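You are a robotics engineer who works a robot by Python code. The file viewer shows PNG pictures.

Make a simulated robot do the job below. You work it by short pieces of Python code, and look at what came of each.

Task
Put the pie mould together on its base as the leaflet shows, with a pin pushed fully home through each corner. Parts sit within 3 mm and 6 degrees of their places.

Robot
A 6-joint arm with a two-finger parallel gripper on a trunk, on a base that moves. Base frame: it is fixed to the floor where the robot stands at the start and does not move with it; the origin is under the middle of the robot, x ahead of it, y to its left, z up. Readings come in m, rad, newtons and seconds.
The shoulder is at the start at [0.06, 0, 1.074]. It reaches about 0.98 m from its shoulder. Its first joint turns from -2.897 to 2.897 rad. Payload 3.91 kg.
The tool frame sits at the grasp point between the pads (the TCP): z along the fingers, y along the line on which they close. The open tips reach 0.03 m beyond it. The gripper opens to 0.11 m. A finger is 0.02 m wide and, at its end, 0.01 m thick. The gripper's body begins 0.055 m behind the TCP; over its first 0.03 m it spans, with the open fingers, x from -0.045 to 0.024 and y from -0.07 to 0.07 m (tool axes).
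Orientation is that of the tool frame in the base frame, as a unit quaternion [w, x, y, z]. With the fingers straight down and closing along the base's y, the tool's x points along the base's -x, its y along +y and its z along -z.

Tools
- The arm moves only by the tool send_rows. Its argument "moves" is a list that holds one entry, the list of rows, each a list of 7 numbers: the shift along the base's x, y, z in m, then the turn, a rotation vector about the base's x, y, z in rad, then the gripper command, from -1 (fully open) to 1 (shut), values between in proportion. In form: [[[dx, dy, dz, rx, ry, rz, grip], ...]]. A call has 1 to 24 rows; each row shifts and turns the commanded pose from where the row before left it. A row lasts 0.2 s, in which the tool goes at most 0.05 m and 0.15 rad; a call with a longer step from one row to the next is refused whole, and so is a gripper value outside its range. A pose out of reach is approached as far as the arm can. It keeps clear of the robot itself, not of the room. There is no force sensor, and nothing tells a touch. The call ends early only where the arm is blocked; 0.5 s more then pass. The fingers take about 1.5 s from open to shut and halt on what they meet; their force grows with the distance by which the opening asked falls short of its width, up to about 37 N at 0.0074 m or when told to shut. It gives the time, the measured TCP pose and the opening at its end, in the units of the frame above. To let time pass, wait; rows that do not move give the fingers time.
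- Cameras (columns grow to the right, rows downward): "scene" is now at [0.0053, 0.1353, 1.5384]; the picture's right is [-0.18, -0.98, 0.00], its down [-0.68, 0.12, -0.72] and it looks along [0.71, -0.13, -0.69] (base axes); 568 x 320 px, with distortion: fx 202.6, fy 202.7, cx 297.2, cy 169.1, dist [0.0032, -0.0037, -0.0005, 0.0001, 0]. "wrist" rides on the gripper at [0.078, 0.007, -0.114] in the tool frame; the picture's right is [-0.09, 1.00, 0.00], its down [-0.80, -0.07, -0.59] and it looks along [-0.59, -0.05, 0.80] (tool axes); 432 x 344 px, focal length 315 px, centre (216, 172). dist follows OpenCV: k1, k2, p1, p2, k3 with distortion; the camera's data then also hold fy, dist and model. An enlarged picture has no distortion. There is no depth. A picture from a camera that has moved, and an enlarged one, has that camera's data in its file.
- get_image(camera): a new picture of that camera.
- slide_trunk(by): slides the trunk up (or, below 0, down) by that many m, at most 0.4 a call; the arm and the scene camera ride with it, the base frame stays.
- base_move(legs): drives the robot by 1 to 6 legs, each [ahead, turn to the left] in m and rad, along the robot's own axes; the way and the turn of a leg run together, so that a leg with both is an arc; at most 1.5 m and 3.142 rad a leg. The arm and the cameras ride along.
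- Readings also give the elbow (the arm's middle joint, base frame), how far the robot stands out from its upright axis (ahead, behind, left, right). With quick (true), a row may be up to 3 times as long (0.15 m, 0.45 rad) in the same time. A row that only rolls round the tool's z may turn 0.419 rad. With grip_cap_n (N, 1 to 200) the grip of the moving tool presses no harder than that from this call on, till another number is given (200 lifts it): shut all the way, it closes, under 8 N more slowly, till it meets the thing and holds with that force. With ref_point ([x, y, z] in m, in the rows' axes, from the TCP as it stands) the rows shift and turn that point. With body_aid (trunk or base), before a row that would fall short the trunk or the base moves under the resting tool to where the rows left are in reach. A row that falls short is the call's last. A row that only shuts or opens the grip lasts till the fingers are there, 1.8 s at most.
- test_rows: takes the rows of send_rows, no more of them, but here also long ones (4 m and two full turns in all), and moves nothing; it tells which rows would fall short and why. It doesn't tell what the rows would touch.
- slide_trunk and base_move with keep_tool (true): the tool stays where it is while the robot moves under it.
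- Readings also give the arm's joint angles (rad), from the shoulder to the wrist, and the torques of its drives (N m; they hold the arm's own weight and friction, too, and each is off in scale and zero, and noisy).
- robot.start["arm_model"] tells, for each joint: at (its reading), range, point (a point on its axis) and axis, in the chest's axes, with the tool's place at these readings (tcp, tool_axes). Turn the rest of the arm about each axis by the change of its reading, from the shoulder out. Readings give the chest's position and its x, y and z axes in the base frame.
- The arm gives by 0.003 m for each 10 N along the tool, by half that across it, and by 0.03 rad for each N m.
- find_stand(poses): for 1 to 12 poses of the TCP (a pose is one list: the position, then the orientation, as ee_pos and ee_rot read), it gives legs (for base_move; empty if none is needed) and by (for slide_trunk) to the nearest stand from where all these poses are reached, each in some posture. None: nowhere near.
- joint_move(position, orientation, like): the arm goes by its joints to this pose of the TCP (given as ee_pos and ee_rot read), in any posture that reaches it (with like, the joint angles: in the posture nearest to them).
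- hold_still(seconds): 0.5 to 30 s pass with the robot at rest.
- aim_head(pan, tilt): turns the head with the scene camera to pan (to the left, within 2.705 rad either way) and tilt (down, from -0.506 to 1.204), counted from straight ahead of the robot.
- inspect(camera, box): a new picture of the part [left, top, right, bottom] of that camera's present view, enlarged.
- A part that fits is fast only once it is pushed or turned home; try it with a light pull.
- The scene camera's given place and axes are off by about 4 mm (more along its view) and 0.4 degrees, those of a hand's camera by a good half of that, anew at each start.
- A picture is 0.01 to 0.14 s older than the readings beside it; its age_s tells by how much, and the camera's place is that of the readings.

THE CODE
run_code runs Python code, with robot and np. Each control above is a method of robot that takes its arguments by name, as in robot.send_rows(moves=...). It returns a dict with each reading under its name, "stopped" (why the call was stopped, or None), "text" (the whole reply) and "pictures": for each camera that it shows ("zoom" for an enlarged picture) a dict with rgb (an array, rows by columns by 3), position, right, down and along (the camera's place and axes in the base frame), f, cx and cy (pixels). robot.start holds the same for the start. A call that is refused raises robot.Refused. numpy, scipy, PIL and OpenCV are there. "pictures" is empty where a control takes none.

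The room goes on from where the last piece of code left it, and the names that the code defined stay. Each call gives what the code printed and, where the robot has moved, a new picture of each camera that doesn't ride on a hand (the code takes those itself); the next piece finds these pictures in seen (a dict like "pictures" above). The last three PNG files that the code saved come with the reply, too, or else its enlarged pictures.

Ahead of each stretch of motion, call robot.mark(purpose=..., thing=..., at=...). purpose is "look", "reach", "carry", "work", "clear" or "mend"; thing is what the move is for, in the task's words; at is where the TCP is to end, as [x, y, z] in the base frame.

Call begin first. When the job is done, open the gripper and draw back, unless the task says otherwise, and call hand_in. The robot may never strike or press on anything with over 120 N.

Request:
begin()

```text
The code runs in /workdir/runs/start0.
time: 0.0
ee_pos: [0.308, -0.207, 1.1695]
ee_rot: [0.0, 0.0, 1.0, 0.0]
finger_gap: 0.1099
joint angles: [0.695, -0.185, 0.0, 2.128, 0.0, 1.199, -0.695]
joint torques: [-0.02, -6.5, 0.13, -8.65, 0.02, 0.13, 0.05]
elbow: [0.0346, 0.023, 1.4743]
trunk travel left (down, up): [-0.499, 0.111]
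robot x, y, heading: [0.0015, 0.0024, 0.002]
stands out: [0.362, 0.26, 0.263, 0.276]
chest position: [-0.0008, -0.0, 1.0728]
chest axes: [[1.0, 0.0, 0.0], [0.0, 1.0, 0.0], [0.0, 0.0, 1.0]]
head pan, tilt: [-0.178, 0.766]
at 0 s; pictures: scene
```

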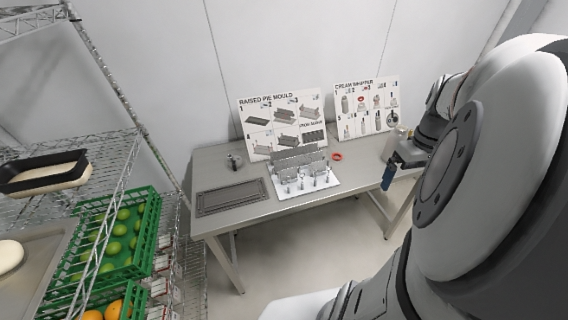

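```python
from PIL import Image
import cv2
print(robot.start.keys())
print(robot.start['arm_model'])
print({k:v for k,v in robot.start['pictures']['scene'].items() if k!='rgb'})
def save(p,name,scale=1):
    im=Image.fromarray(p['rgb'])
    if scale!=1: im=im.resize((int(im.width*scale),int(im.height*scale)),Image.LANCZOS)
    im.save(name)
r=robot.inspect(camera='scene',box=[232,84,332,164]); z1=r['pictures']['zoom']; print(z1['rgb'].shape, r['text']); save(z1,'a.png')
r=robot.inspect(camera='scene',box=[255,135,350,205]); z2=r['pictures']['zoom']; save(z2,'b.png')
r=robot.inspect(camera='scene',box=[185,160,280,230]); z3=r['pictures']['zoom']; save(z3,'c.png')
```

```text
dict_keys(['stopped', 'text', 'time', 'ee_pos', 'ee_rot', 'finger_gap', 'joint angles', 'joint torques', 'elbow', 'trunk travel left (down, up)', 'robot x, y, heading', 'stands out', 'chest position', 'chest axes', 'head pan, tilt', 'pictures', 'arm_model'])
{'at': [0.69429, -0.18483, 0.0, 2.12825, 0.0, 1.19817, -0.69429], 'range': [[-2.86234, 2.86234], [-1.46608, 2.05949], [0.0, 0.0], [0.03491, 2.56563], [-2.86234, 2.86234], [-2.00713, 2.00713], [-3.00197, 3.00197]], 'point': [[0.06, 0.0, -0.1598], [0.06, 0.0, 0.0002], [0.0431, 0.0141, 0.1181], [0.0321, 0.0232, 0.4003], [0.1274, -0.0561, 0.3924], [0.3075, -0.2061, 0.3008], [0.3075, -0.2061, 0.2308]], 'axis': [[0.0, 0.0, -1.0], [0.6399, 0.7685, 0.0], [0.0, 0.0, 0.0], [0.6399, 0.7685, 0.0], [0.7157, -0.596, -0.3641], [0.6399, 0.7685, 0.0], [-0.0001, 0.0, -1.0]], 'slides': [False, False, False, False, False, False, False], 'tcp': [0.3074, -0.2061, 0.0958], 'tool_axes': [[-1.0, 0.0, 0.0001], [0.0, 1.0, 0.0], [-0.0001, 0.0, -1.0]]}
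{'position': array([0.0053, 0.1353, 1.5384]), 'right': array([-0.1771, -0.9842,  0.    ]), 'down': array([-0.6821,  0.1227, -0.7209]), 'along': array([ 0.7095, -0.1277, -0.693 ]), 'f': 202.6, 'cx': 297.2, 'cy': 169.1, 'fy': 202.7, 'dist': array([ 0.0032, -0.0037, -0.0005,  0.0001,  0.    ]), 'model': 'radial', 'age_s': 0.024}
(319, 568, 3) 4.00 times; it has an f, cx and cy of its own
at 0 s; pictures: a.png, b.png, c.png
```

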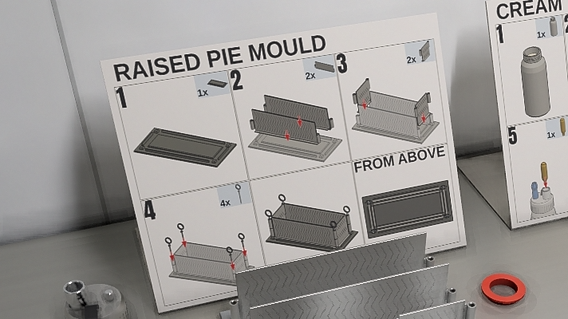

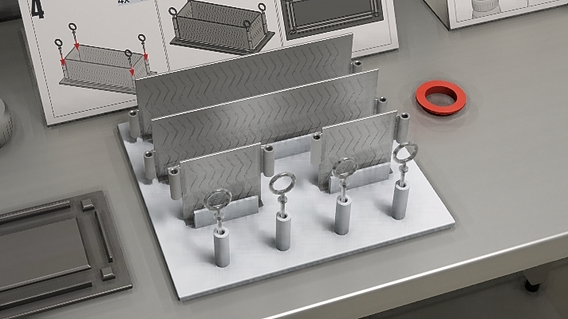

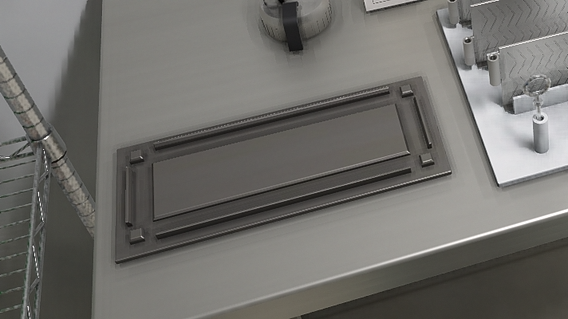

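```python
def zoom(box,name,cam='scene',scale=2):
    r=robot.inspect(camera=cam,box=box); z=r['pictures']['zoom']; save(z,name,scale); print(name,{k:(np.round(v,4).tolist() if not isinstance(v,str) else v) for k,v in z.items() if k!='rgb'}); return z
za=zoom([255,92,325,132],'a.png')
zb=zoom([245,120,325,165],'b.png')
zc=zoom([265,143,345,200],'c.png')
```

```text
a.png {'position': [0.0053, 0.1353, 1.5384], 'right': [-0.1771, -0.9842, 0.0], 'down': [-0.6821, 0.1227, -0.7209], 'along': [0.7095, -0.1277, -0.693], 'f': 1617.7, 'cx': 341.6, 'cy': 614.6, 'age_s': 0.024}
b.png {'position': [0.0053, 0.1353, 1.5384], 'right': [-0.1771, -0.9842, 0.0], 'down': [-0.6821, 0.1227, -0.7209], 'along': [0.7095, -0.1277, -0.693], 'f': 1437.2, 'cx': 370.5, 'cy': 347.9, 'age_s': 0.024}
c.png {'position': [0.0053, 0.1353, 1.5384], 'right': [-0.1771, -0.9842, 0.0], 'down': [-0.6821, 0.1227, -0.7209], 'along': [0.7095, -0.1277, -0.693], 'f': 1135.8, 'cx': 240.3, 'cy': 145.9, 'age_s': 0.024}
at 0 s; pictures: a.png, b.png, c.png
```

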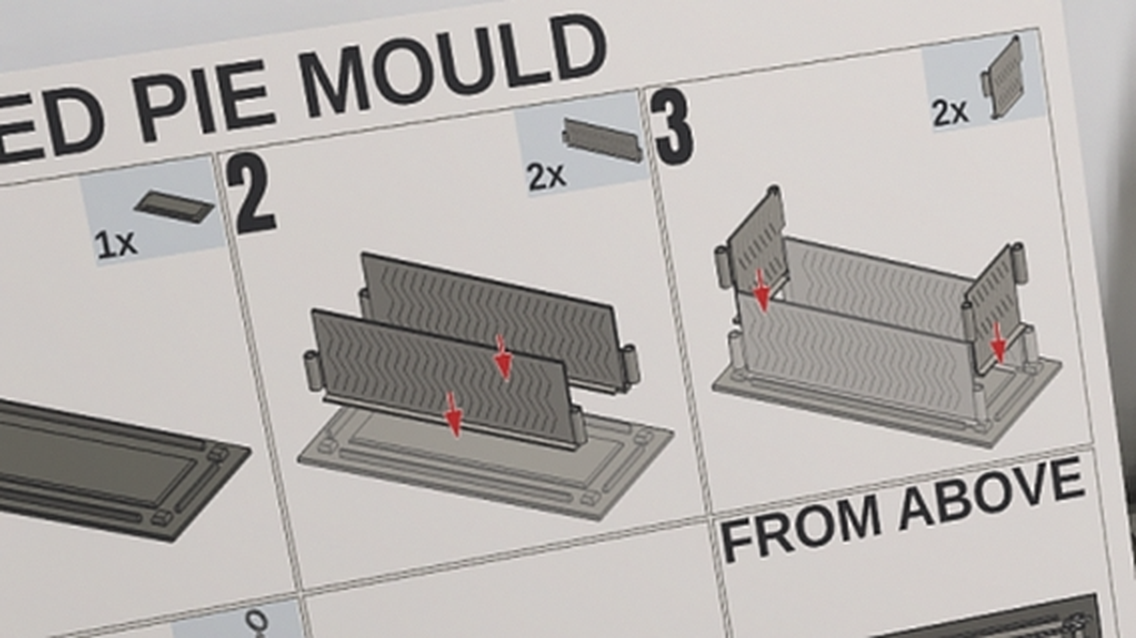

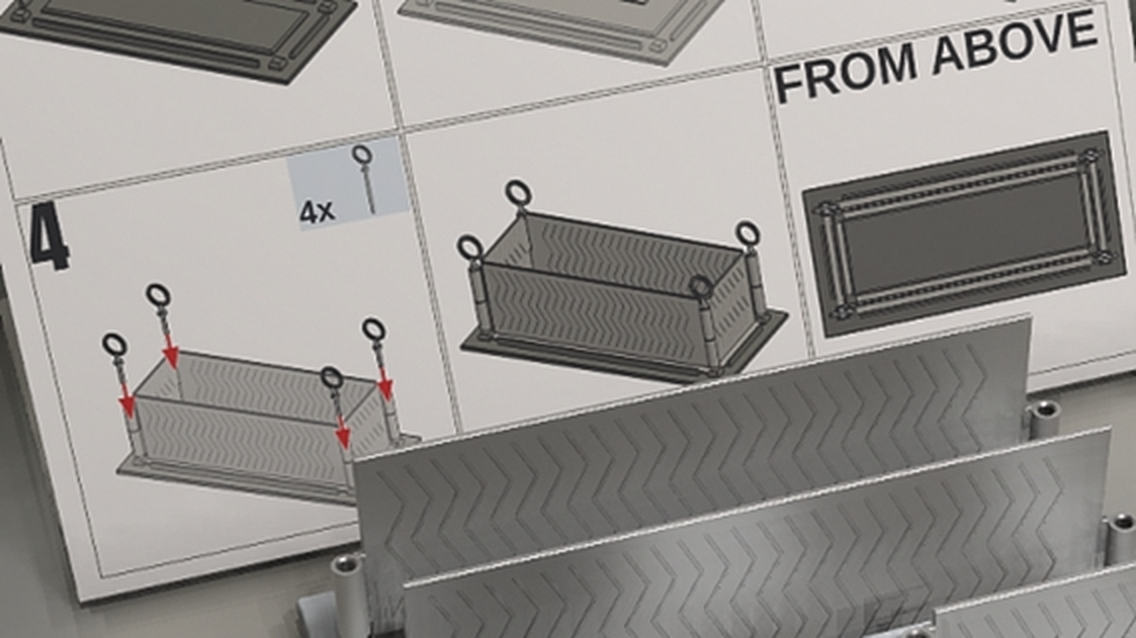

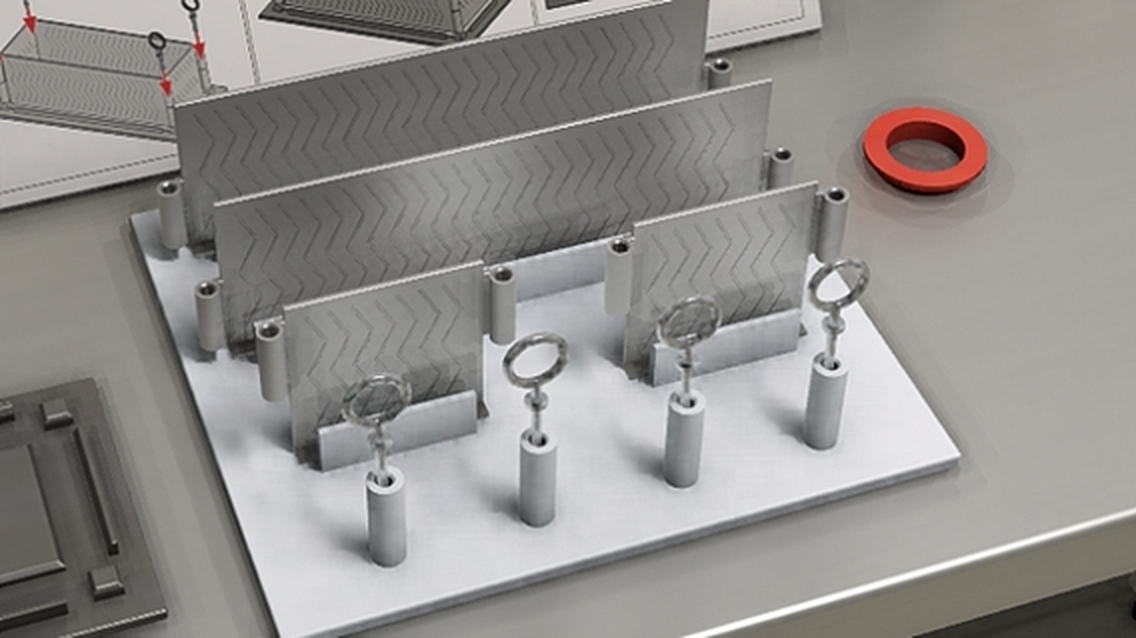

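```python
za=zoom([237,100,291,130],'a.png')
zb=zoom([290,118,330,148],'b.png')
w=robot.get_image(camera='wrist')['pictures']['wrist']; save(w,'c.png',2); print({k:v for k,v in w.items() if k!='rgb'})
```

```text
a.png {'position': [0.0053, 0.1353, 1.5384], 'right': [-0.1771, -0.9842, 0.0], 'down': [-0.6821, 0.1227, -0.7209], 'along': [0.7095, -0.1277, -0.693], 'f': 2131.9, 'cx': 633.5, 'cy': 727.9, 'age_s': 0.024}
b.png {'position': [0.0053, 0.1353, 1.5384], 'right': [-0.1771, -0.9842, 0.0], 'down': [-0.6821, 0.1227, -0.7209], 'along': [0.7095, -0.1277, -0.693], 'f': 2160.0, 'cx': 147.4, 'cy': 544.0, 'age_s': 0.024}
{'position': array([ 0.2304, -0.1999,  1.2835]), 'right': array([8.92e-02, 9.96e-01, 5.00e-04]), 'down': array([ 0.8008, -0.072 ,  0.5946]), 'along': array([ 0.5923, -0.0526, -0.804 ]), 'f': 315.3, 'cx': 216.0, 'cy': 172.0, 'age_s': 0.024}
at 0 s; pictures: a.png, b.png, c.png
```

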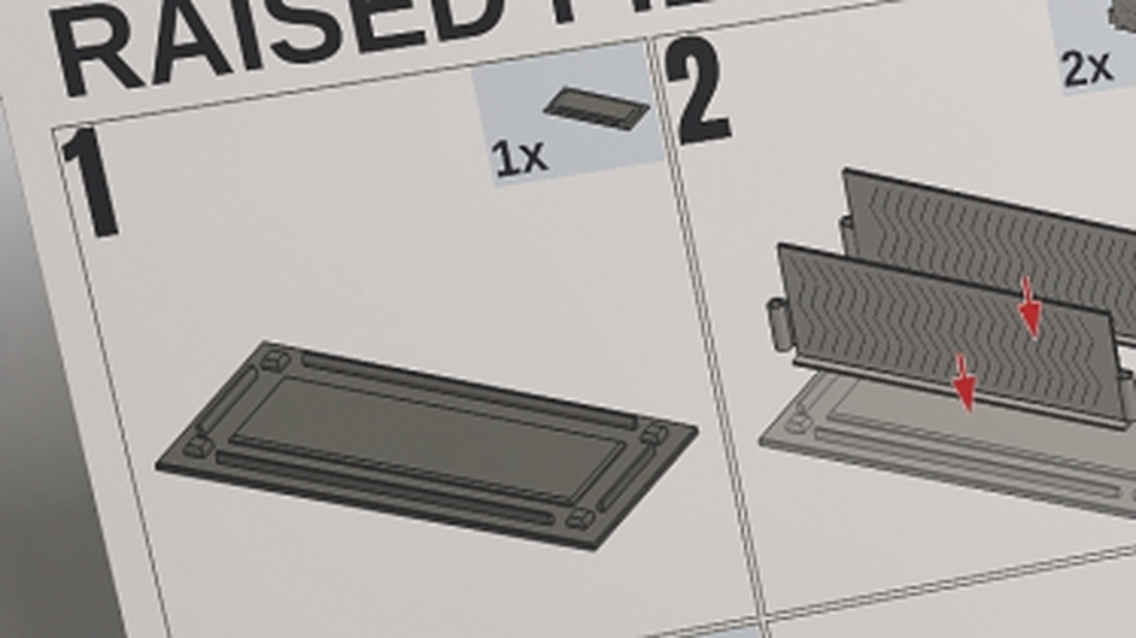

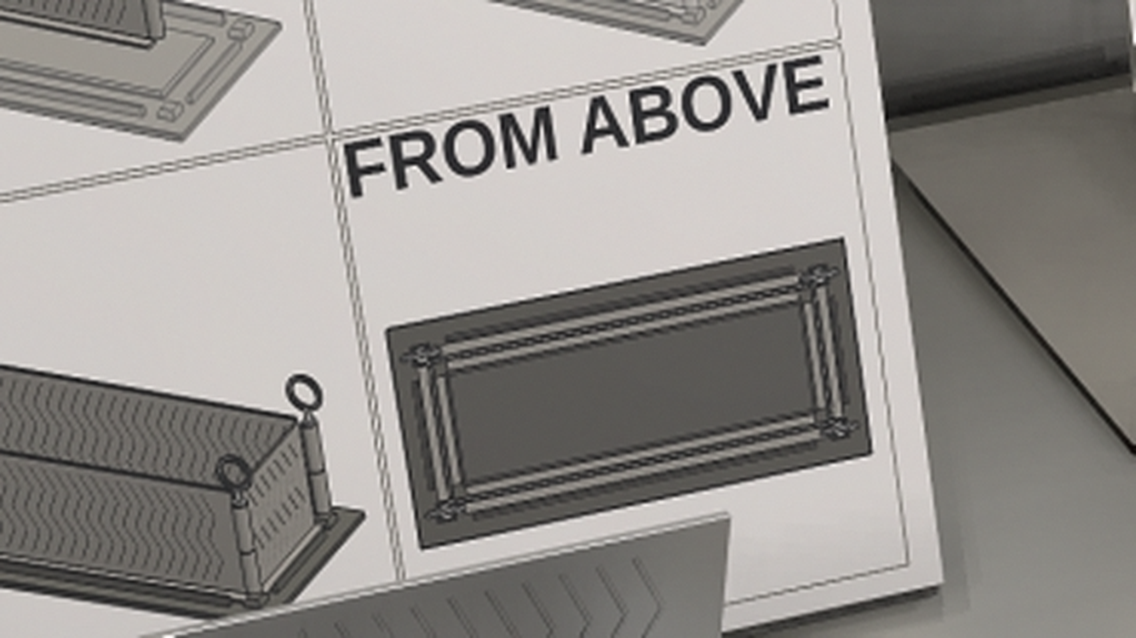

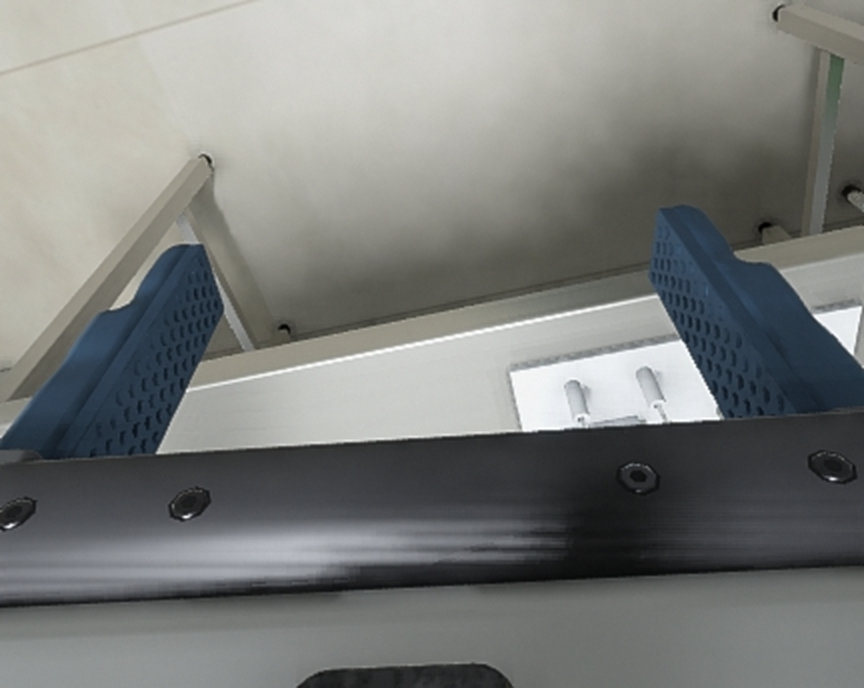

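```python
za=zoom([190,180,244,220],'a.png')
zb=zoom([228,172,282,207],'b.png')
zc=zoom([272,128,312,153],'c.png')
```

```text
a.png {'position': [0.0053, 0.1353, 1.5384], 'right': [-0.1771, -0.9842, 0.0], 'down': [-0.6821, 0.1227, -0.7209], 'along': [0.7095, -0.1277, -0.693], 'f': 1617.7, 'cx': 924.2, 'cy': -87.1, 'age_s': 0.024}
b.png {'position': [0.0053, 0.1353, 1.5384], 'right': [-0.1771, -0.9842, 0.0], 'down': [-0.6821, 0.1227, -0.7209], 'along': [0.7095, -0.1277, -0.693], 'f': 1849.9, 'cx': 669.4, 'cy': -27.0, 'age_s': 0.024}
c.png {'position': [0.0053, 0.1353, 1.5384], 'right': [-0.1771, -0.9842, 0.0], 'down': [-0.6821, 0.1227, -0.7209], 'along': [0.7095, -0.1277, -0.693], 'f': 2586.0, 'cx': 350.1, 'cy': 524.3, 'age_s': 0.024}
at 0 s; pictures: a.png, b.png, c.png
```

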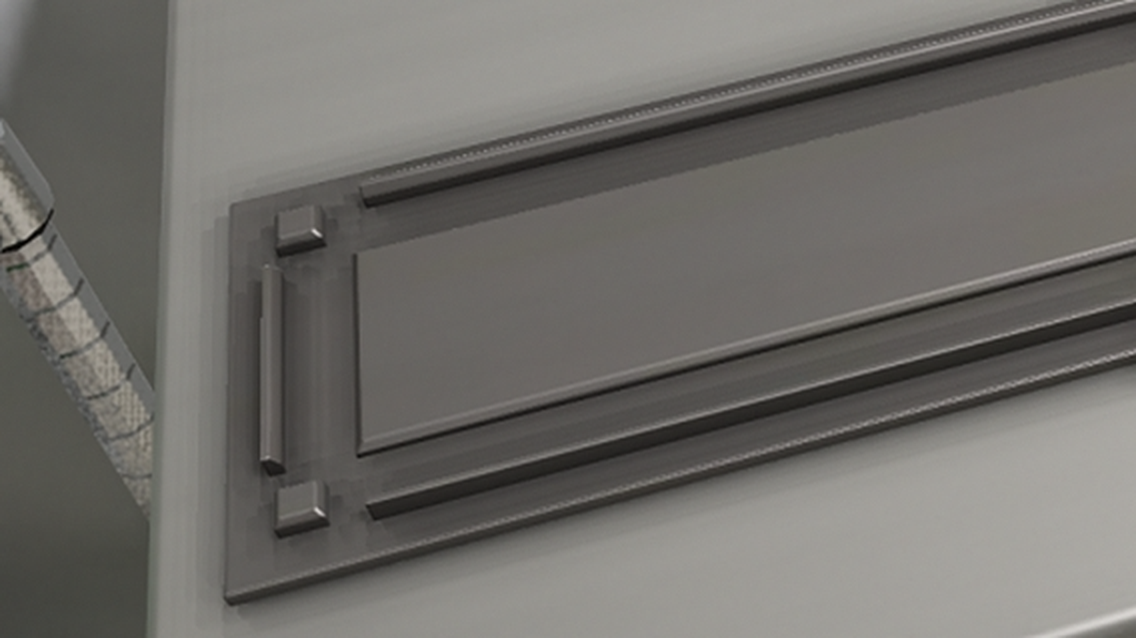

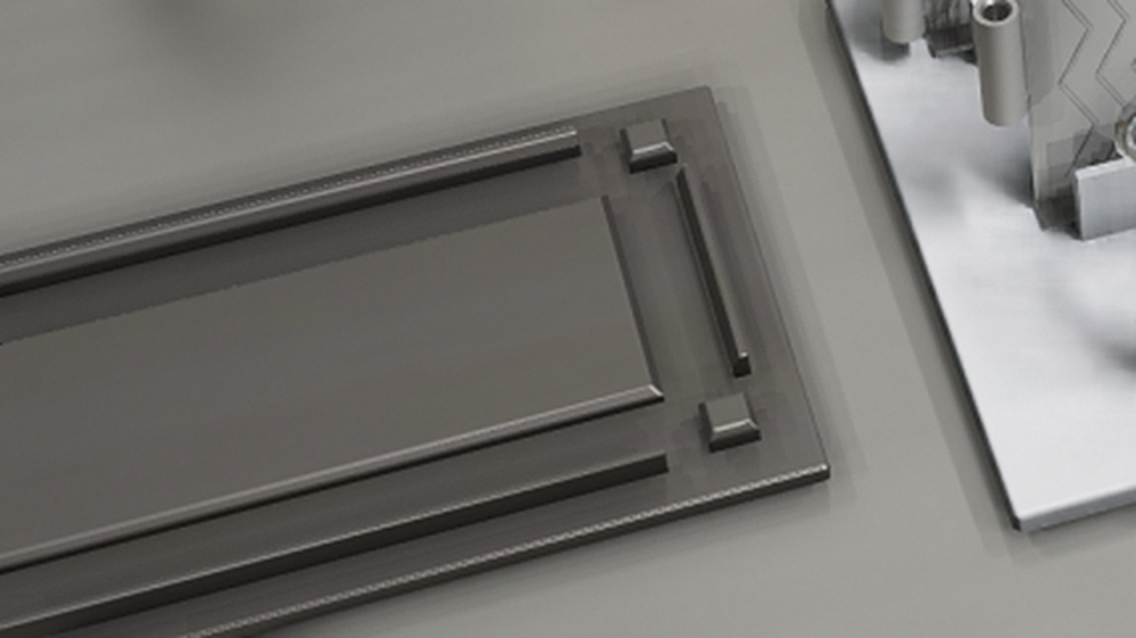

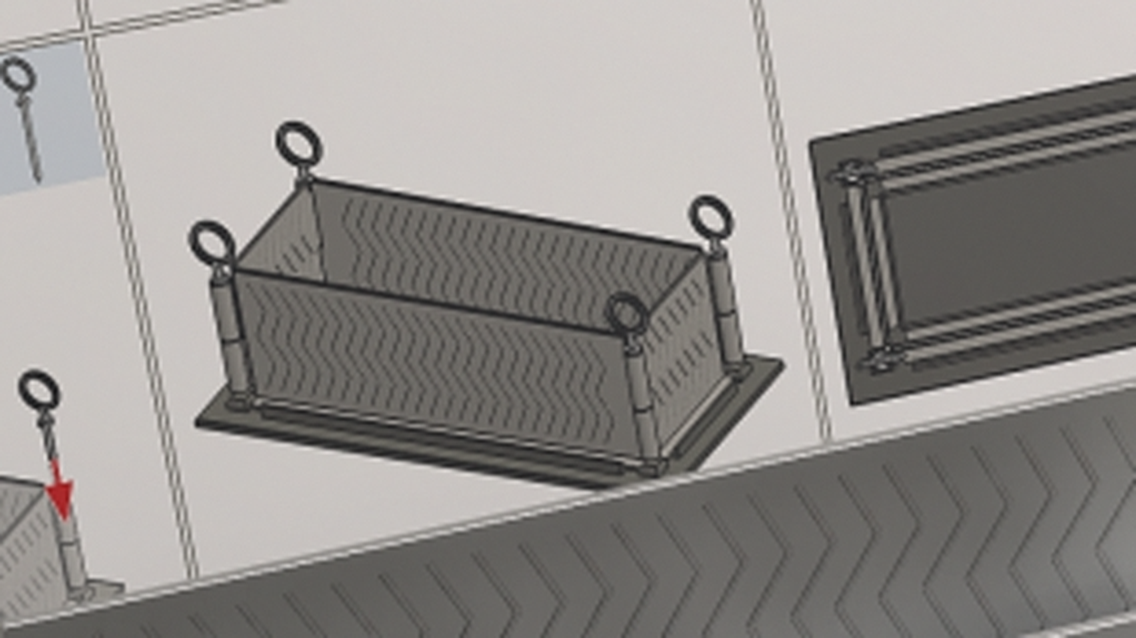

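```python
from scipy.spatial.transform import Rotation as Rot
from scipy.optimize import least_squares
np.set_printoptions(precision=4,suppress=True,linewidth=150)
def ray(p,u,v,s=1):
    # pixel coords in an image shown at scale s
    u=u/s; v=v/s
    x=(u-p['cx'])/p['f']; y=(v-p['cy'])/p.get('fy',p['f'])
    d=np.array(p['along'])+x*np.array(p['right'])+y*np.array(p['down'])
    return np.array(p['position']),d/np.linalg.norm(d)
def onz(p,u,v,z,s=1):
    o,d=ray(p,u,v,s); return o+d*(z-o[2])/d[2]
def tri(rays):
    A=np.zeros((3,3));b=np.zeros(3)
    for o,d in rays:
        M=np.eye(3)-np.outer(d,d);A+=M;b+=M@o
    X=np.linalg.solve(A,b)
    return X,[float(np.linalg.norm(np.cross(X-o,d))) for o,d in rays]
def proj(p,X,s=1):
    d=np.array(X,float)-np.array(p['position'])
    z=d@np.array(p['along'])
    return np.stack([(d@np.array(p['right']))/z*p['f']+p['cx'],(d@np.array(p['down']))/z*p.get('fy',p['f'])+p['cy']],-1)*s
S_rack=zoom([265,143,345,200],'a.png')
W0=zoom([245,165,345,225],'b.png',cam='wrist')
S_base=zoom([190,168,275,222],'c.png')
```

```text
a.png {'position': [0.0053, 0.1353, 1.5384], 'right': [-0.1771, -0.9842, 0.0], 'down': [-0.6821, 0.1227, -0.7209], 'along': [0.7095, -0.1277, -0.693], 'f': 1135.8, 'cx': 240.3, 'cy': 145.9, 'age_s': 0.024}
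b.png {'position': [0.2304, -0.1999, 1.2835], 'right': [0.0892, 0.996, 0.0005], 'down': [0.8008, -0.072, 0.5946], 'along': [0.5923, -0.0526, -0.804], 'f': 1361.9, 'cx': -125.3, 'cy': 72.6, 'age_s': 0.024}
c.png {'position': [0.0053, 0.1353, 1.5384], 'right': [-0.1771, -0.9842, 0.0], 'down': [-0.6821, 0.1227, -0.7209], 'along': [0.7095, -0.1277, -0.693], 'f': 1197.7, 'cx': 666.4, 'cy': 6.5, 'age_s': 0.024}
at 0 s; pictures: a.png, b.png, c.png
```

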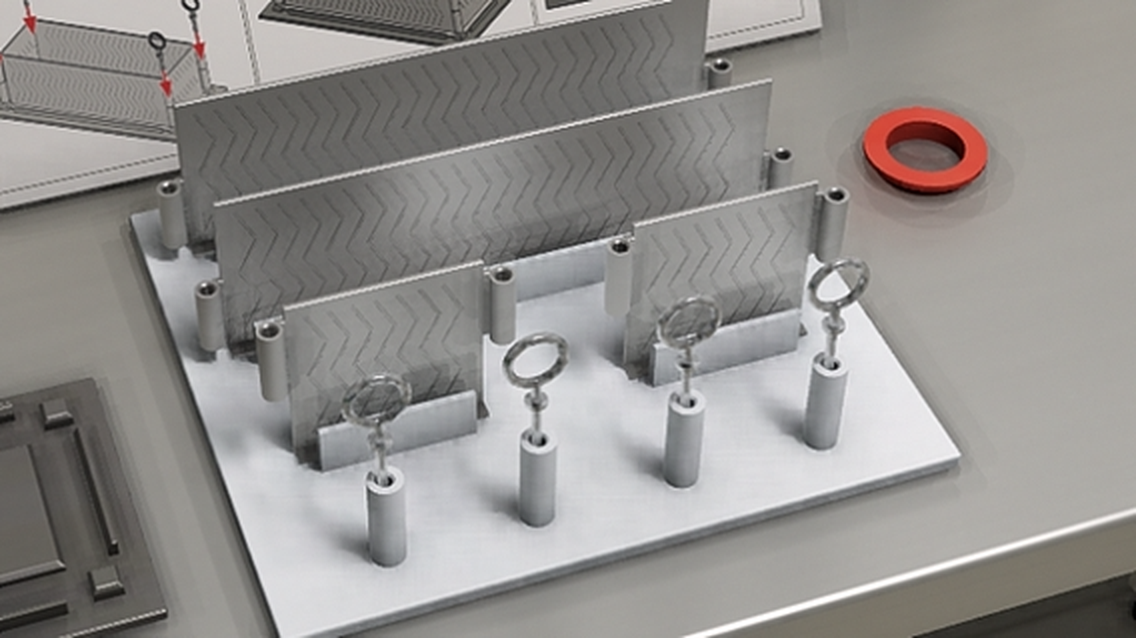

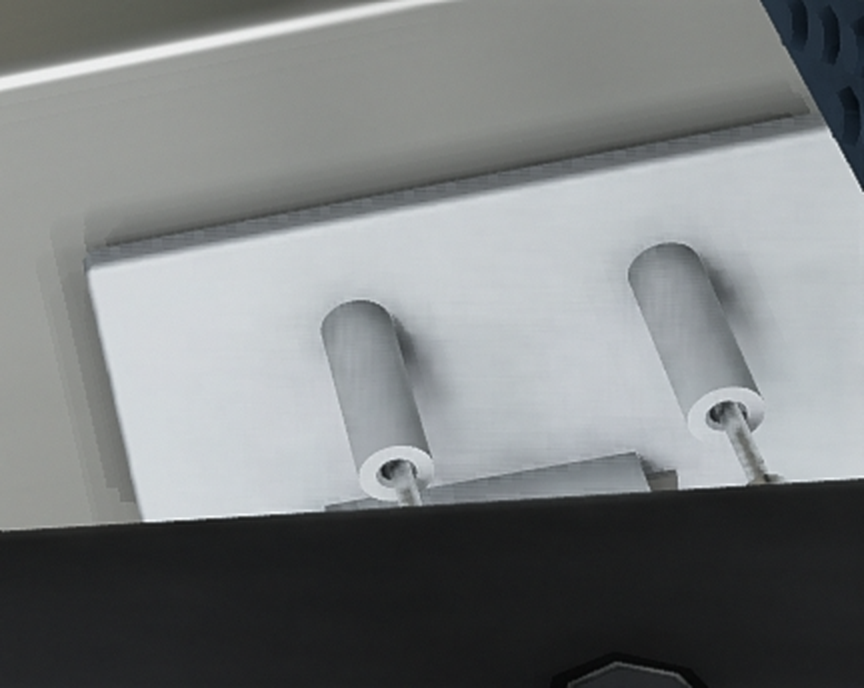

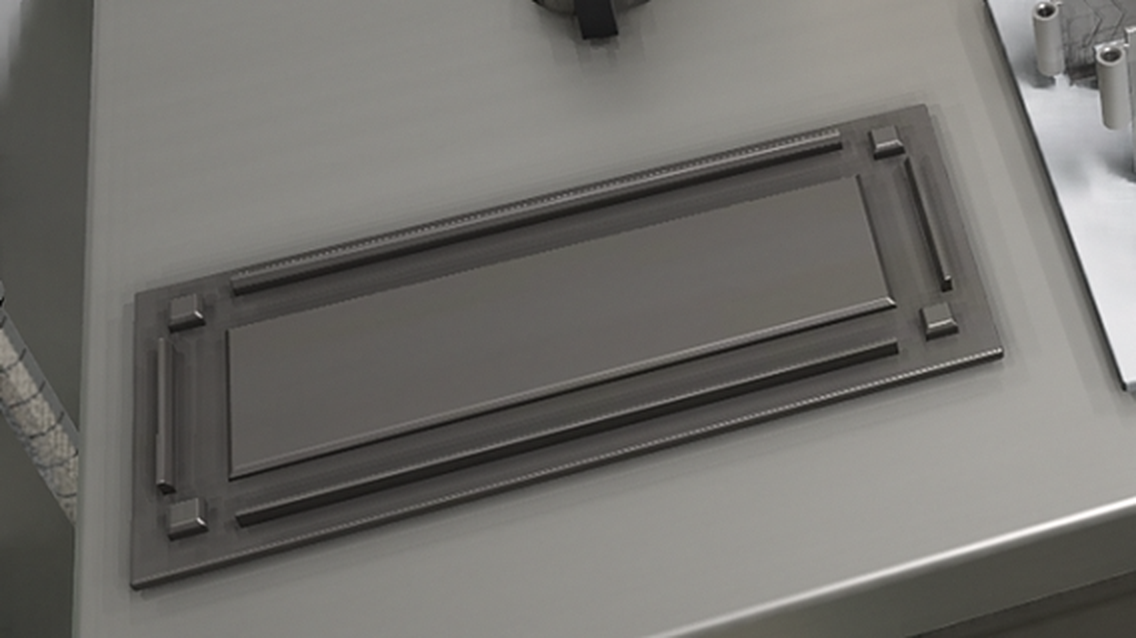

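```python
for a,b in [((959,457),(89,268)),((829,361),(397,472)),((687,401),(727,414))]:
    print(tri([ray(S_rack,*a,2),ray(W0,*b,2)]))
```

```text
(array([ 0.5766, -0.1627,  0.8586]), [0.0026867051140229813, 0.0026867051140228608])
(array([ 0.595 , -0.1092,  0.9042]), [0.0020669166141241892, 0.002066916614124148])
(array([ 0.5841, -0.0492,  0.9049]), [0.00268914780139994, 0.0026891478013997996])
at 0 s; pictures: none, as the robot has not moved
```

```python
zt=0.852
print('base corners',[onz(S_base,*p,zt+0.004,2) for p in [(135,294),(926,104),(1003,352),(131,584)]])
print('blocks',[onz(S_base,*p,zt+0.012,2) for p in [(184,305),(886,136),(938,314),(185,511)]])
print('rack corners',[onz(S_rack,*p,zt+0.006,2) for p in [(959,457),(130,214),(280,638)]])
print('table edge',[onz(S_base,*p,zt,2) for p in [(670,636),(1136,500),(88,100),(78,600)]])
print('holders',[onz(S_rack,*p,0.9045,2) for p in [(386,481),(538,440),(687,401),(829,361)]])
for H in (0.93,0.94,0.95):
    print(H,'wall tops',[onz(S_rack,*p,H,2) for p in [(175,105),(215,204),(771,80),(285,306),(483,261),(635,224),(817,182)]])
full=robot.get_image(camera='scene')['pictures']['scene']; save(full,'a.png',2.5)
print(robot.find_stand(poses=[[0.75,0.05,0.93,0,0,1,0],[0.6,0.42,0.93,0,0,1,0],[0.6,-0.12,1.05,0,0,1,0],[0.75,0.05,1.08,0,0,1,0]])['text'])
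```

```text
base corners [array([0.6355, 0.4678, 0.856 ]), array([0.6813, 0.1771, 0.856 ]), array([0.5524, 0.1569, 0.856 ]), array([0.5069, 0.4472, 0.856 ])]
blocks [array([0.6196, 0.4456, 0.864 ]), array([0.6589, 0.1927, 0.864 ]), array([0.5673, 0.1783, 0.864 ]), array([0.5274, 0.4309, 0.864 ])]
rack corners [array([ 0.5736, -0.1623,  0.858 ]), array([0.7792, 0.1557, 0.858 ]), array([0.5317, 0.1166, 0.858 ])]
table edge [array([0.4583, 0.2729, 0.852 ]), array([0.4839, 0.1174, 0.852 ]), array([0.7467, 0.5058, 0.852 ]), array([0.5066, 0.4652, 0.852 ])]
holders [array([0.5609, 0.0709, 0.9045]), array([0.5711, 0.0115, 0.9045]), array([ 0.5808, -0.0487,  0.9045]), array([ 0.5919, -0.1084,  0.9045])]
0.93 wall tops [array([0.7632, 0.1301, 0.93  ]), array([0.6973, 0.1194, 0.93  ]), array([ 0.7349, -0.1223,  0.93  ]), array([0.6337, 0.0985, 0.93  ]), array([0.6452, 0.0192, 0.93  ]), array([ 0.6557, -0.0443,  0.93  ]), array([ 0.6674, -0.123 ,  0.93  ])]
0.94 wall tops [array([0.7507, 0.1302, 0.94  ]), array([0.686 , 0.1197, 0.94  ]), array([ 0.7229, -0.1181,  0.94  ]), array([0.6234, 0.0991, 0.94  ]), array([0.6346, 0.0211, 0.94  ]), array([ 0.645 , -0.0414,  0.94  ]), array([ 0.6565, -0.1187,  0.94  ])]
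0.95 wall tops [array([0.7383, 0.1303, 0.95  ]), array([0.6746, 0.1199, 0.95  ]), array([ 0.7109, -0.1138,  0.95  ]), array([0.6131, 0.0997, 0.95  ]), array([0.6241, 0.023 , 0.95  ]), array([ 0.6343, -0.0384,  0.95  ]), array([ 0.6456, -0.1145,  0.95  ])]
legs: [[0.15, 0.0]]
by: 0.0
at 0 s; pictures: scene, a.png
```

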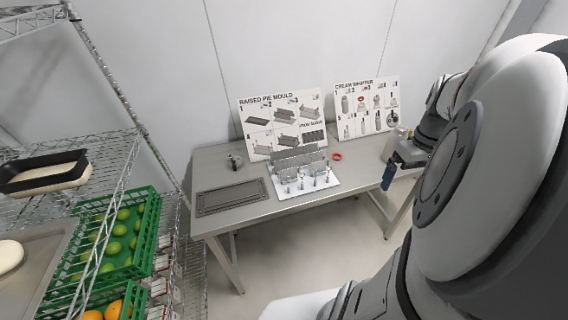

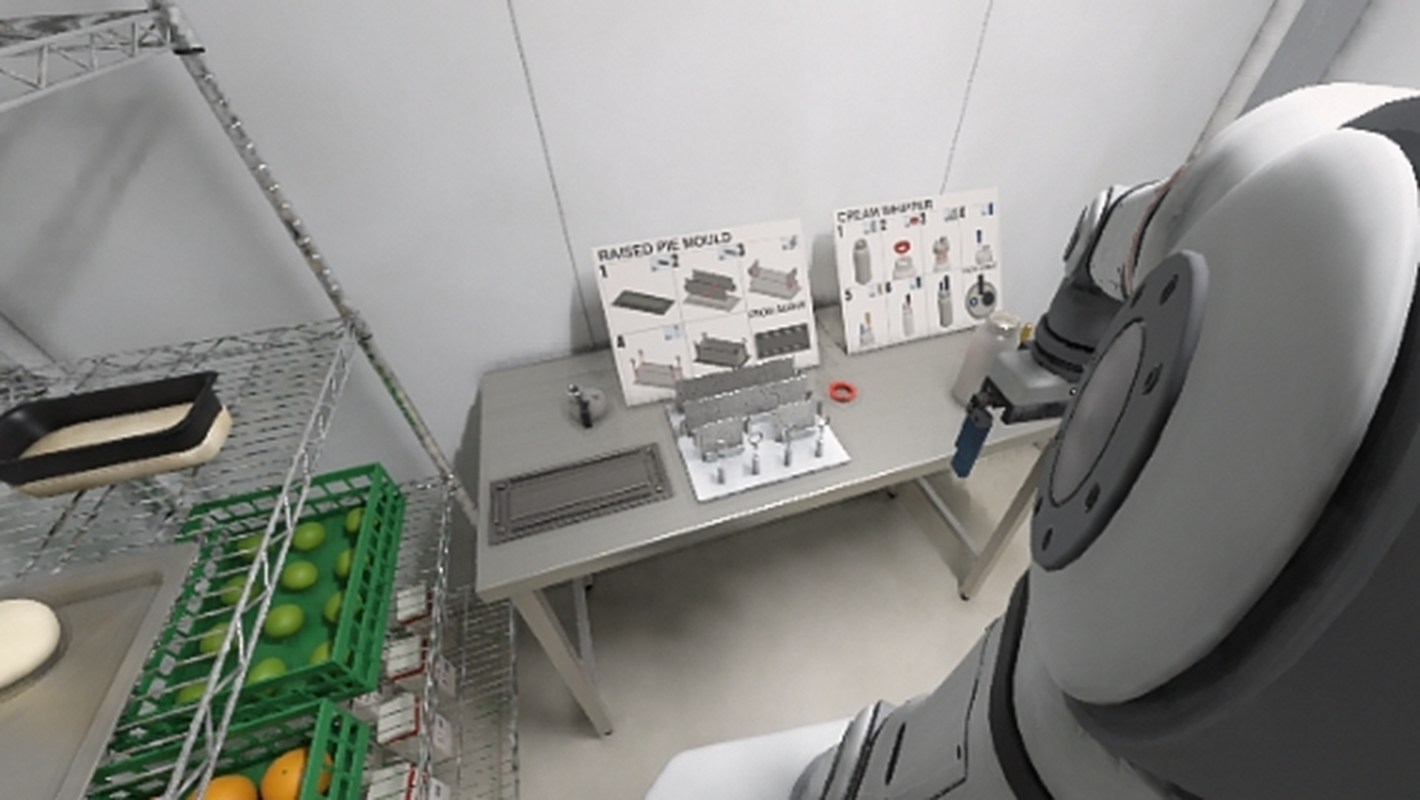

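```python
import time
A1=zoom([270,155,306,185],'a.png')
A2=zoom([300,145,336,175],'b.png')
A3=zoom([282,165,336,196],'c.png')
```

```text
a.png {'position': [0.0053, 0.1353, 1.5384], 'right': [-0.1771, -0.9842, 0.0], 'down': [-0.6821, 0.1227, -0.7209], 'along': [0.7095, -0.1277, -0.693], 'f': 2153.8, 'cx': 381.4, 'cy': 149.8, 'age_s': 0.024}
b.png {'position': [0.0053, 0.1353, 1.5384], 'right': [-0.1771, -0.9842, 0.0], 'down': [-0.6821, 0.1227, -0.7209], 'along': [0.7095, -0.1277, -0.693], 'f': 2160.0, 'cx': 62.5, 'cy': 256.3, 'age_s': 0.024}
c.png {'position': [0.0053, 0.1353, 1.5384], 'right': [-0.1771, -0.9842, 0.0], 'down': [-0.6821, 0.1227, -0.7209], 'along': [0.7095, -0.1277, -0.693], 'f': 2087.6, 'cx': 162.6, 'cy': 41.8, 'age_s': 0.024}
at 0 s; pictures: a.png, b.png, c.png
```

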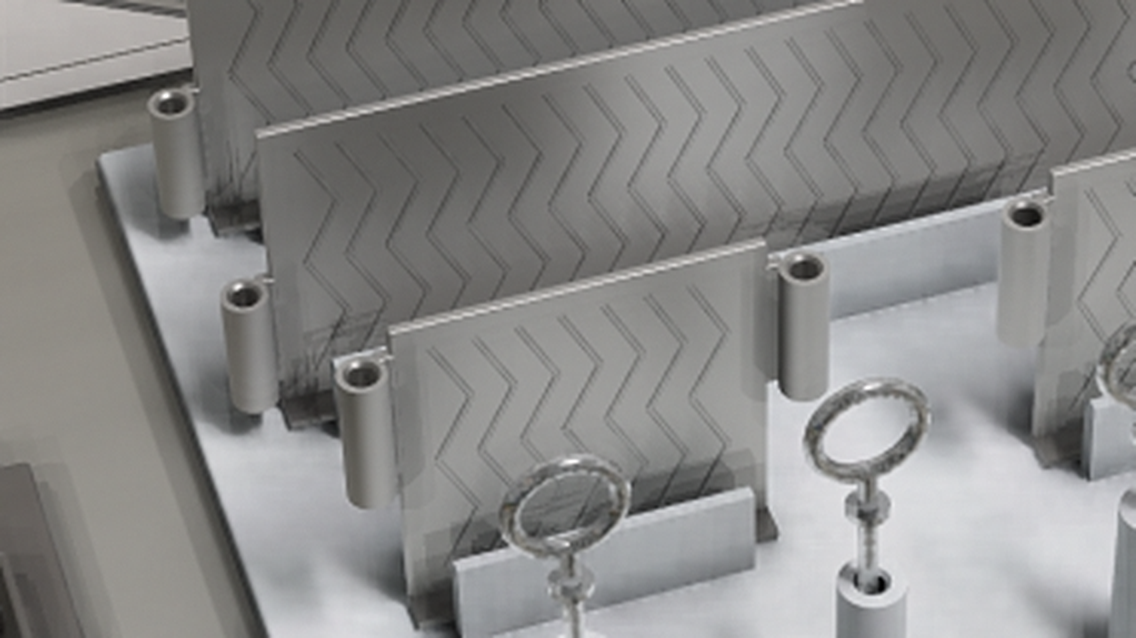

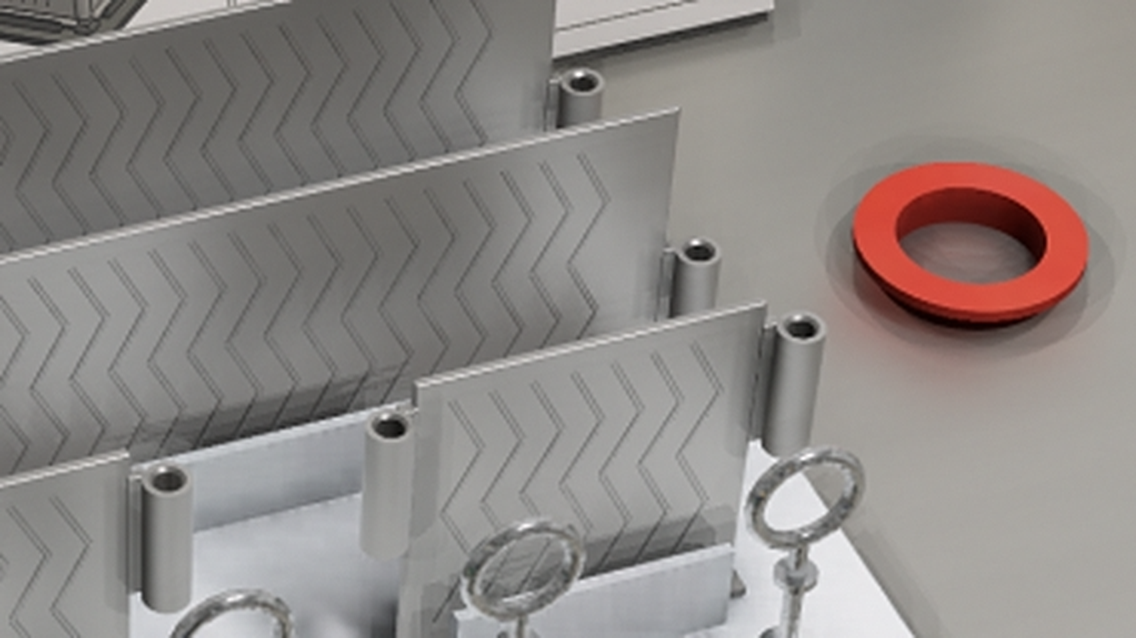

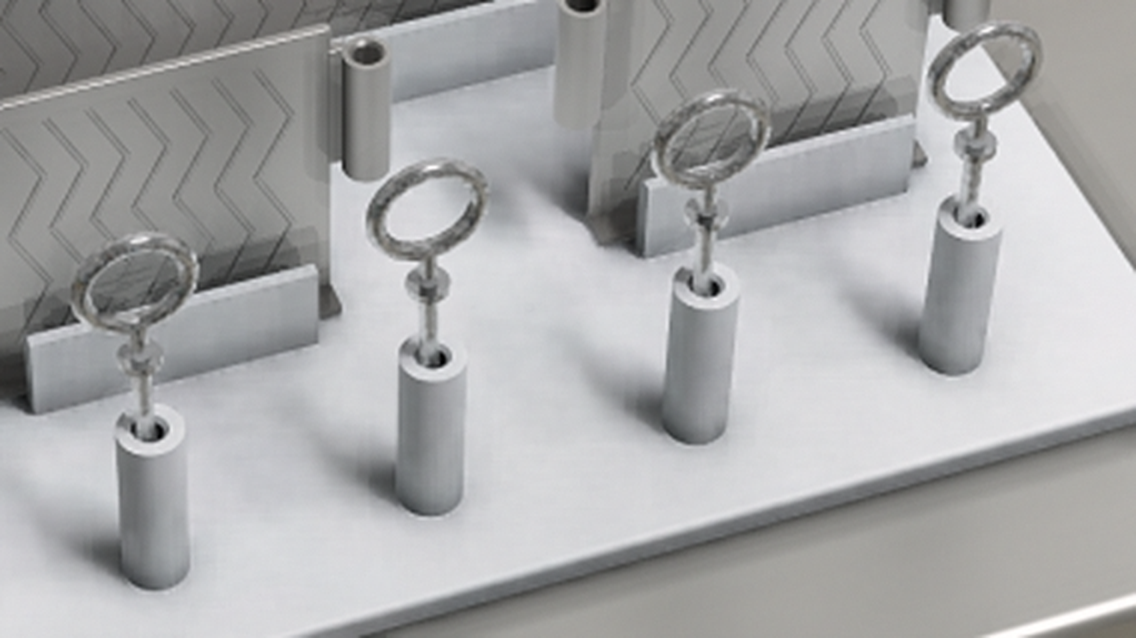

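```python
B1=robot.inspect(camera='scene',box=[190,180,244,220])['pictures']['zoom']
B2=robot.inspect(camera='scene',box=[228,172,282,207])['pictures']['zoom']
A4=robot.inspect(camera='scene',box=[264,138,334,168])['pictures']['zoom']
full0=full
robot.mark(purpose='reach',thing='long wall of the pie mould',at=[0.467,-0.145,1.17])
r=robot.base_move(legs=[[0.13,0.16]]); print(r['text'])
w=robot.get_image(camera='wrist')['pictures']['wrist']; save(w,'a.png',2); print({k:v for k,v in w.items() if k!='rgb'})
```

```text
time: 1.5
ee_pos: [0.4627, -0.1495, 1.1701]
ee_rot: [0.0, -0.077, 0.997, 0.0]
finger_gap: 0.1099
joint angles: [0.693, -0.185, 0.0, 2.129, 0.0, 1.197, -0.693]
joint torques: [0.52, -5.5, 0.3, -8.28, 0.16, -0.03, -0.02]
elbow: [0.1573, 0.0322, 1.4712]
trunk travel left (down, up): [-0.499, 0.111]
robot x, y, heading: [0.1271, 0.0069, 0.155]
stands out: [0.361, 0.26, 0.263, 0.276]
chest position: [0.129, 0.0055, 1.0732]
chest axes: [[0.9881, 0.1538, 0.0012], [-0.1538, 0.9881, 0.0], [-0.0012, -0.0002, 1.0]]
head pan, tilt: [-0.178, 0.766]
{'position': array([ 0.385 , -0.1548,  1.2842]), 'right': array([-0.0659,  0.9978, -0.0004]), 'down': array([0.8023, 0.0532, 0.5945]), 'along': array([ 0.5932,  0.0389, -0.804 ]), 'f': 315.3, 'cx': 216.0, 'cy': 172.0, 'age_s': 0.047}
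at 1 s; pictures: scene, a.png
```

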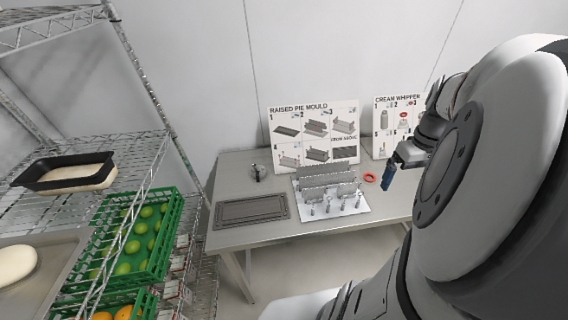

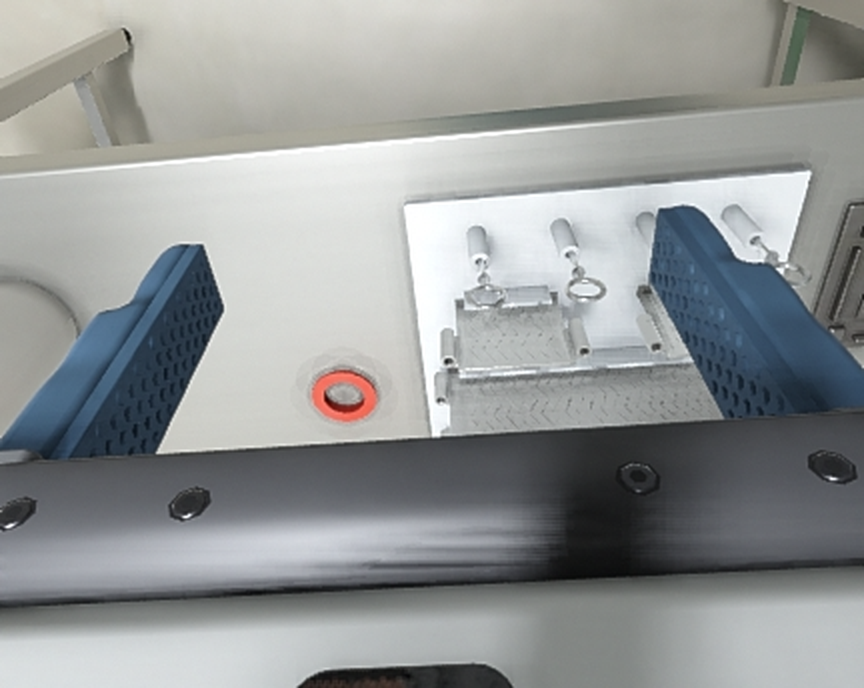

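```python
r1=r
print(r['ee_pos'],r['ee_rot'])
full1=seen['scene']
C1=zoom([290,160,360,200],'a.png')
C2=zoom([292,183,372,226],'b.png')
C3=zoom([210,188,294,234],'c.png')
```

```text
[0.4627, -0.1495, 1.1701] [0.0, -0.077, 0.997, 0.0]
a.png {'position': [0.1112, 0.1405, 1.5384], 'right': [-0.0236, -0.9997, -0.0002], 'down': [-0.692, 0.0165, -0.7217], 'along': [0.7215, -0.0169, -0.6922], 'f': 1617.7, 'cx': 61.8, 'cy': 72.4, 'age_s': 0.047}
b.png {'position': [0.1112, 0.1405, 1.5384], 'right': [-0.0236, -0.9997, -0.0002], 'down': [-0.692, 0.0165, -0.7217], 'along': [0.7215, -0.0169, -0.6922], 'f': 1439.7, 'cx': 36.8, 'cy': -92.2, 'age_s': 0.047}
c.png {'position': [0.1112, 0.1405, 1.5384], 'right': [-0.0236, -0.9997, -0.0002], 'down': [-0.692, 0.0165, -0.7217], 'along': [0.7215, -0.0169, -0.6922], 'f': 1370.1, 'cx': 589.5, 'cy': -123.7, 'age_s': 0.047}
at 1 s; pictures: a.png, b.png, c.png
```

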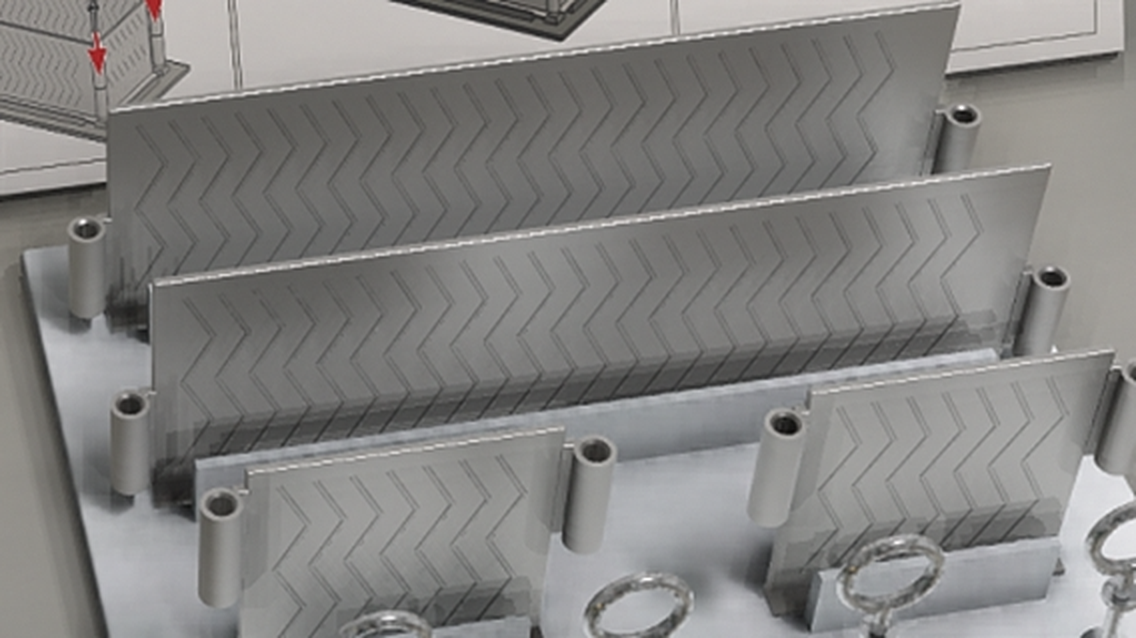

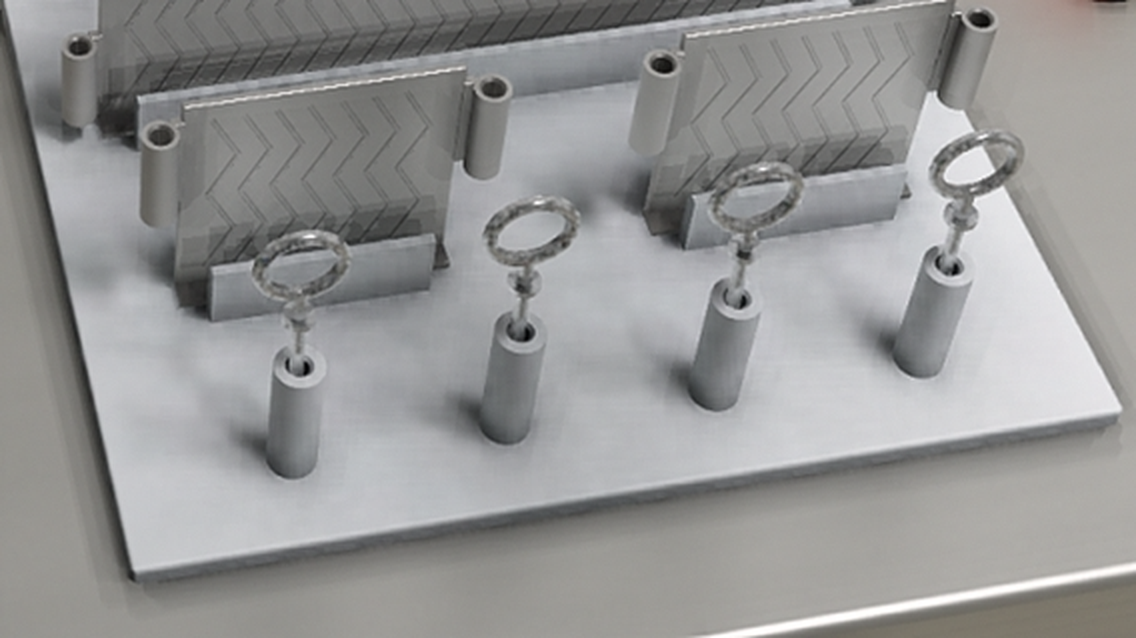

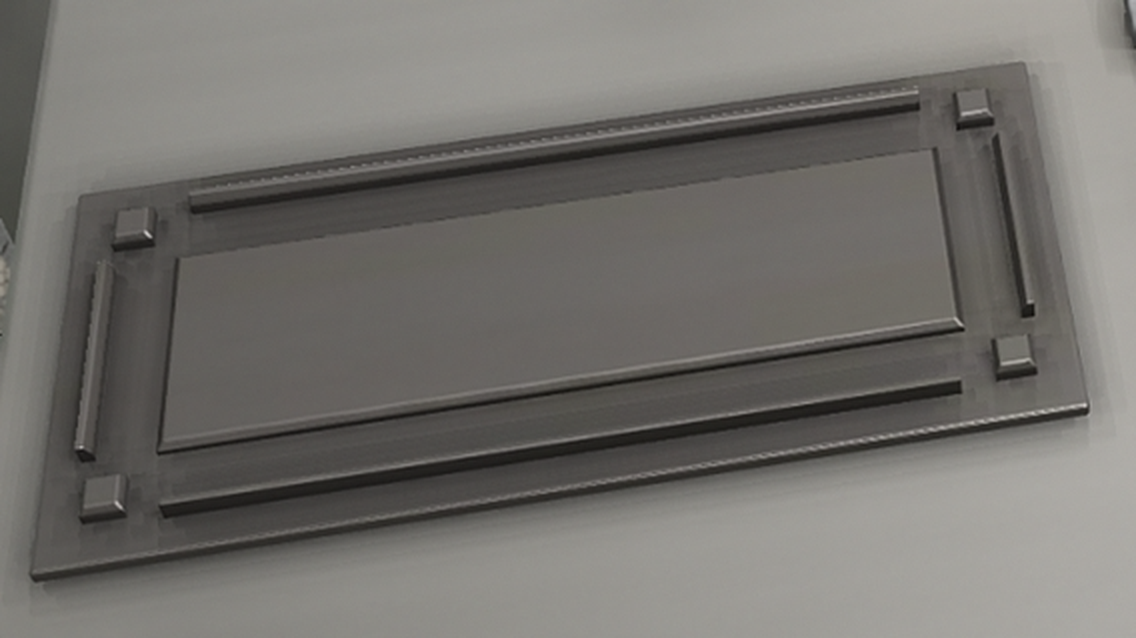

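```python
W1=zoom([198,90,330,220],'a.png',cam='wrist',scale=2)
C4=zoom([208,194,262,234],'b.png')
C5=zoom([248,188,302,226],'c.png')
```

```text
a.png {'position': [0.385, -0.1548, 1.2842], 'right': [-0.0659, 0.9978, -0.0004], 'down': [0.8023, 0.0532, 0.5945], 'along': [0.5932, 0.0389, -0.804], 'f': 834.2, 'cx': 89.0, 'cy': 217.0, 'age_s': 0.047}
b.png {'position': [0.1112, 0.1405, 1.5384], 'right': [-0.0236, -0.9997, -0.0002], 'down': [-0.692, 0.0165, -0.7217], 'along': [0.7215, -0.0169, -0.6922], 'f': 1617.7, 'cx': 780.5, 'cy': -199.1, 'age_s': 0.047}
c.png {'position': [0.1112, 0.1405, 1.5384], 'right': [-0.0236, -0.9997, -0.0002], 'down': [-0.692, 0.0165, -0.7217], 'along': [0.7215, -0.0169, -0.6922], 'f': 1698.6, 'cx': 470.3, 'cy': -158.2, 'age_s': 0.047}
at 1 s; pictures: a.png, b.png, c.png
```

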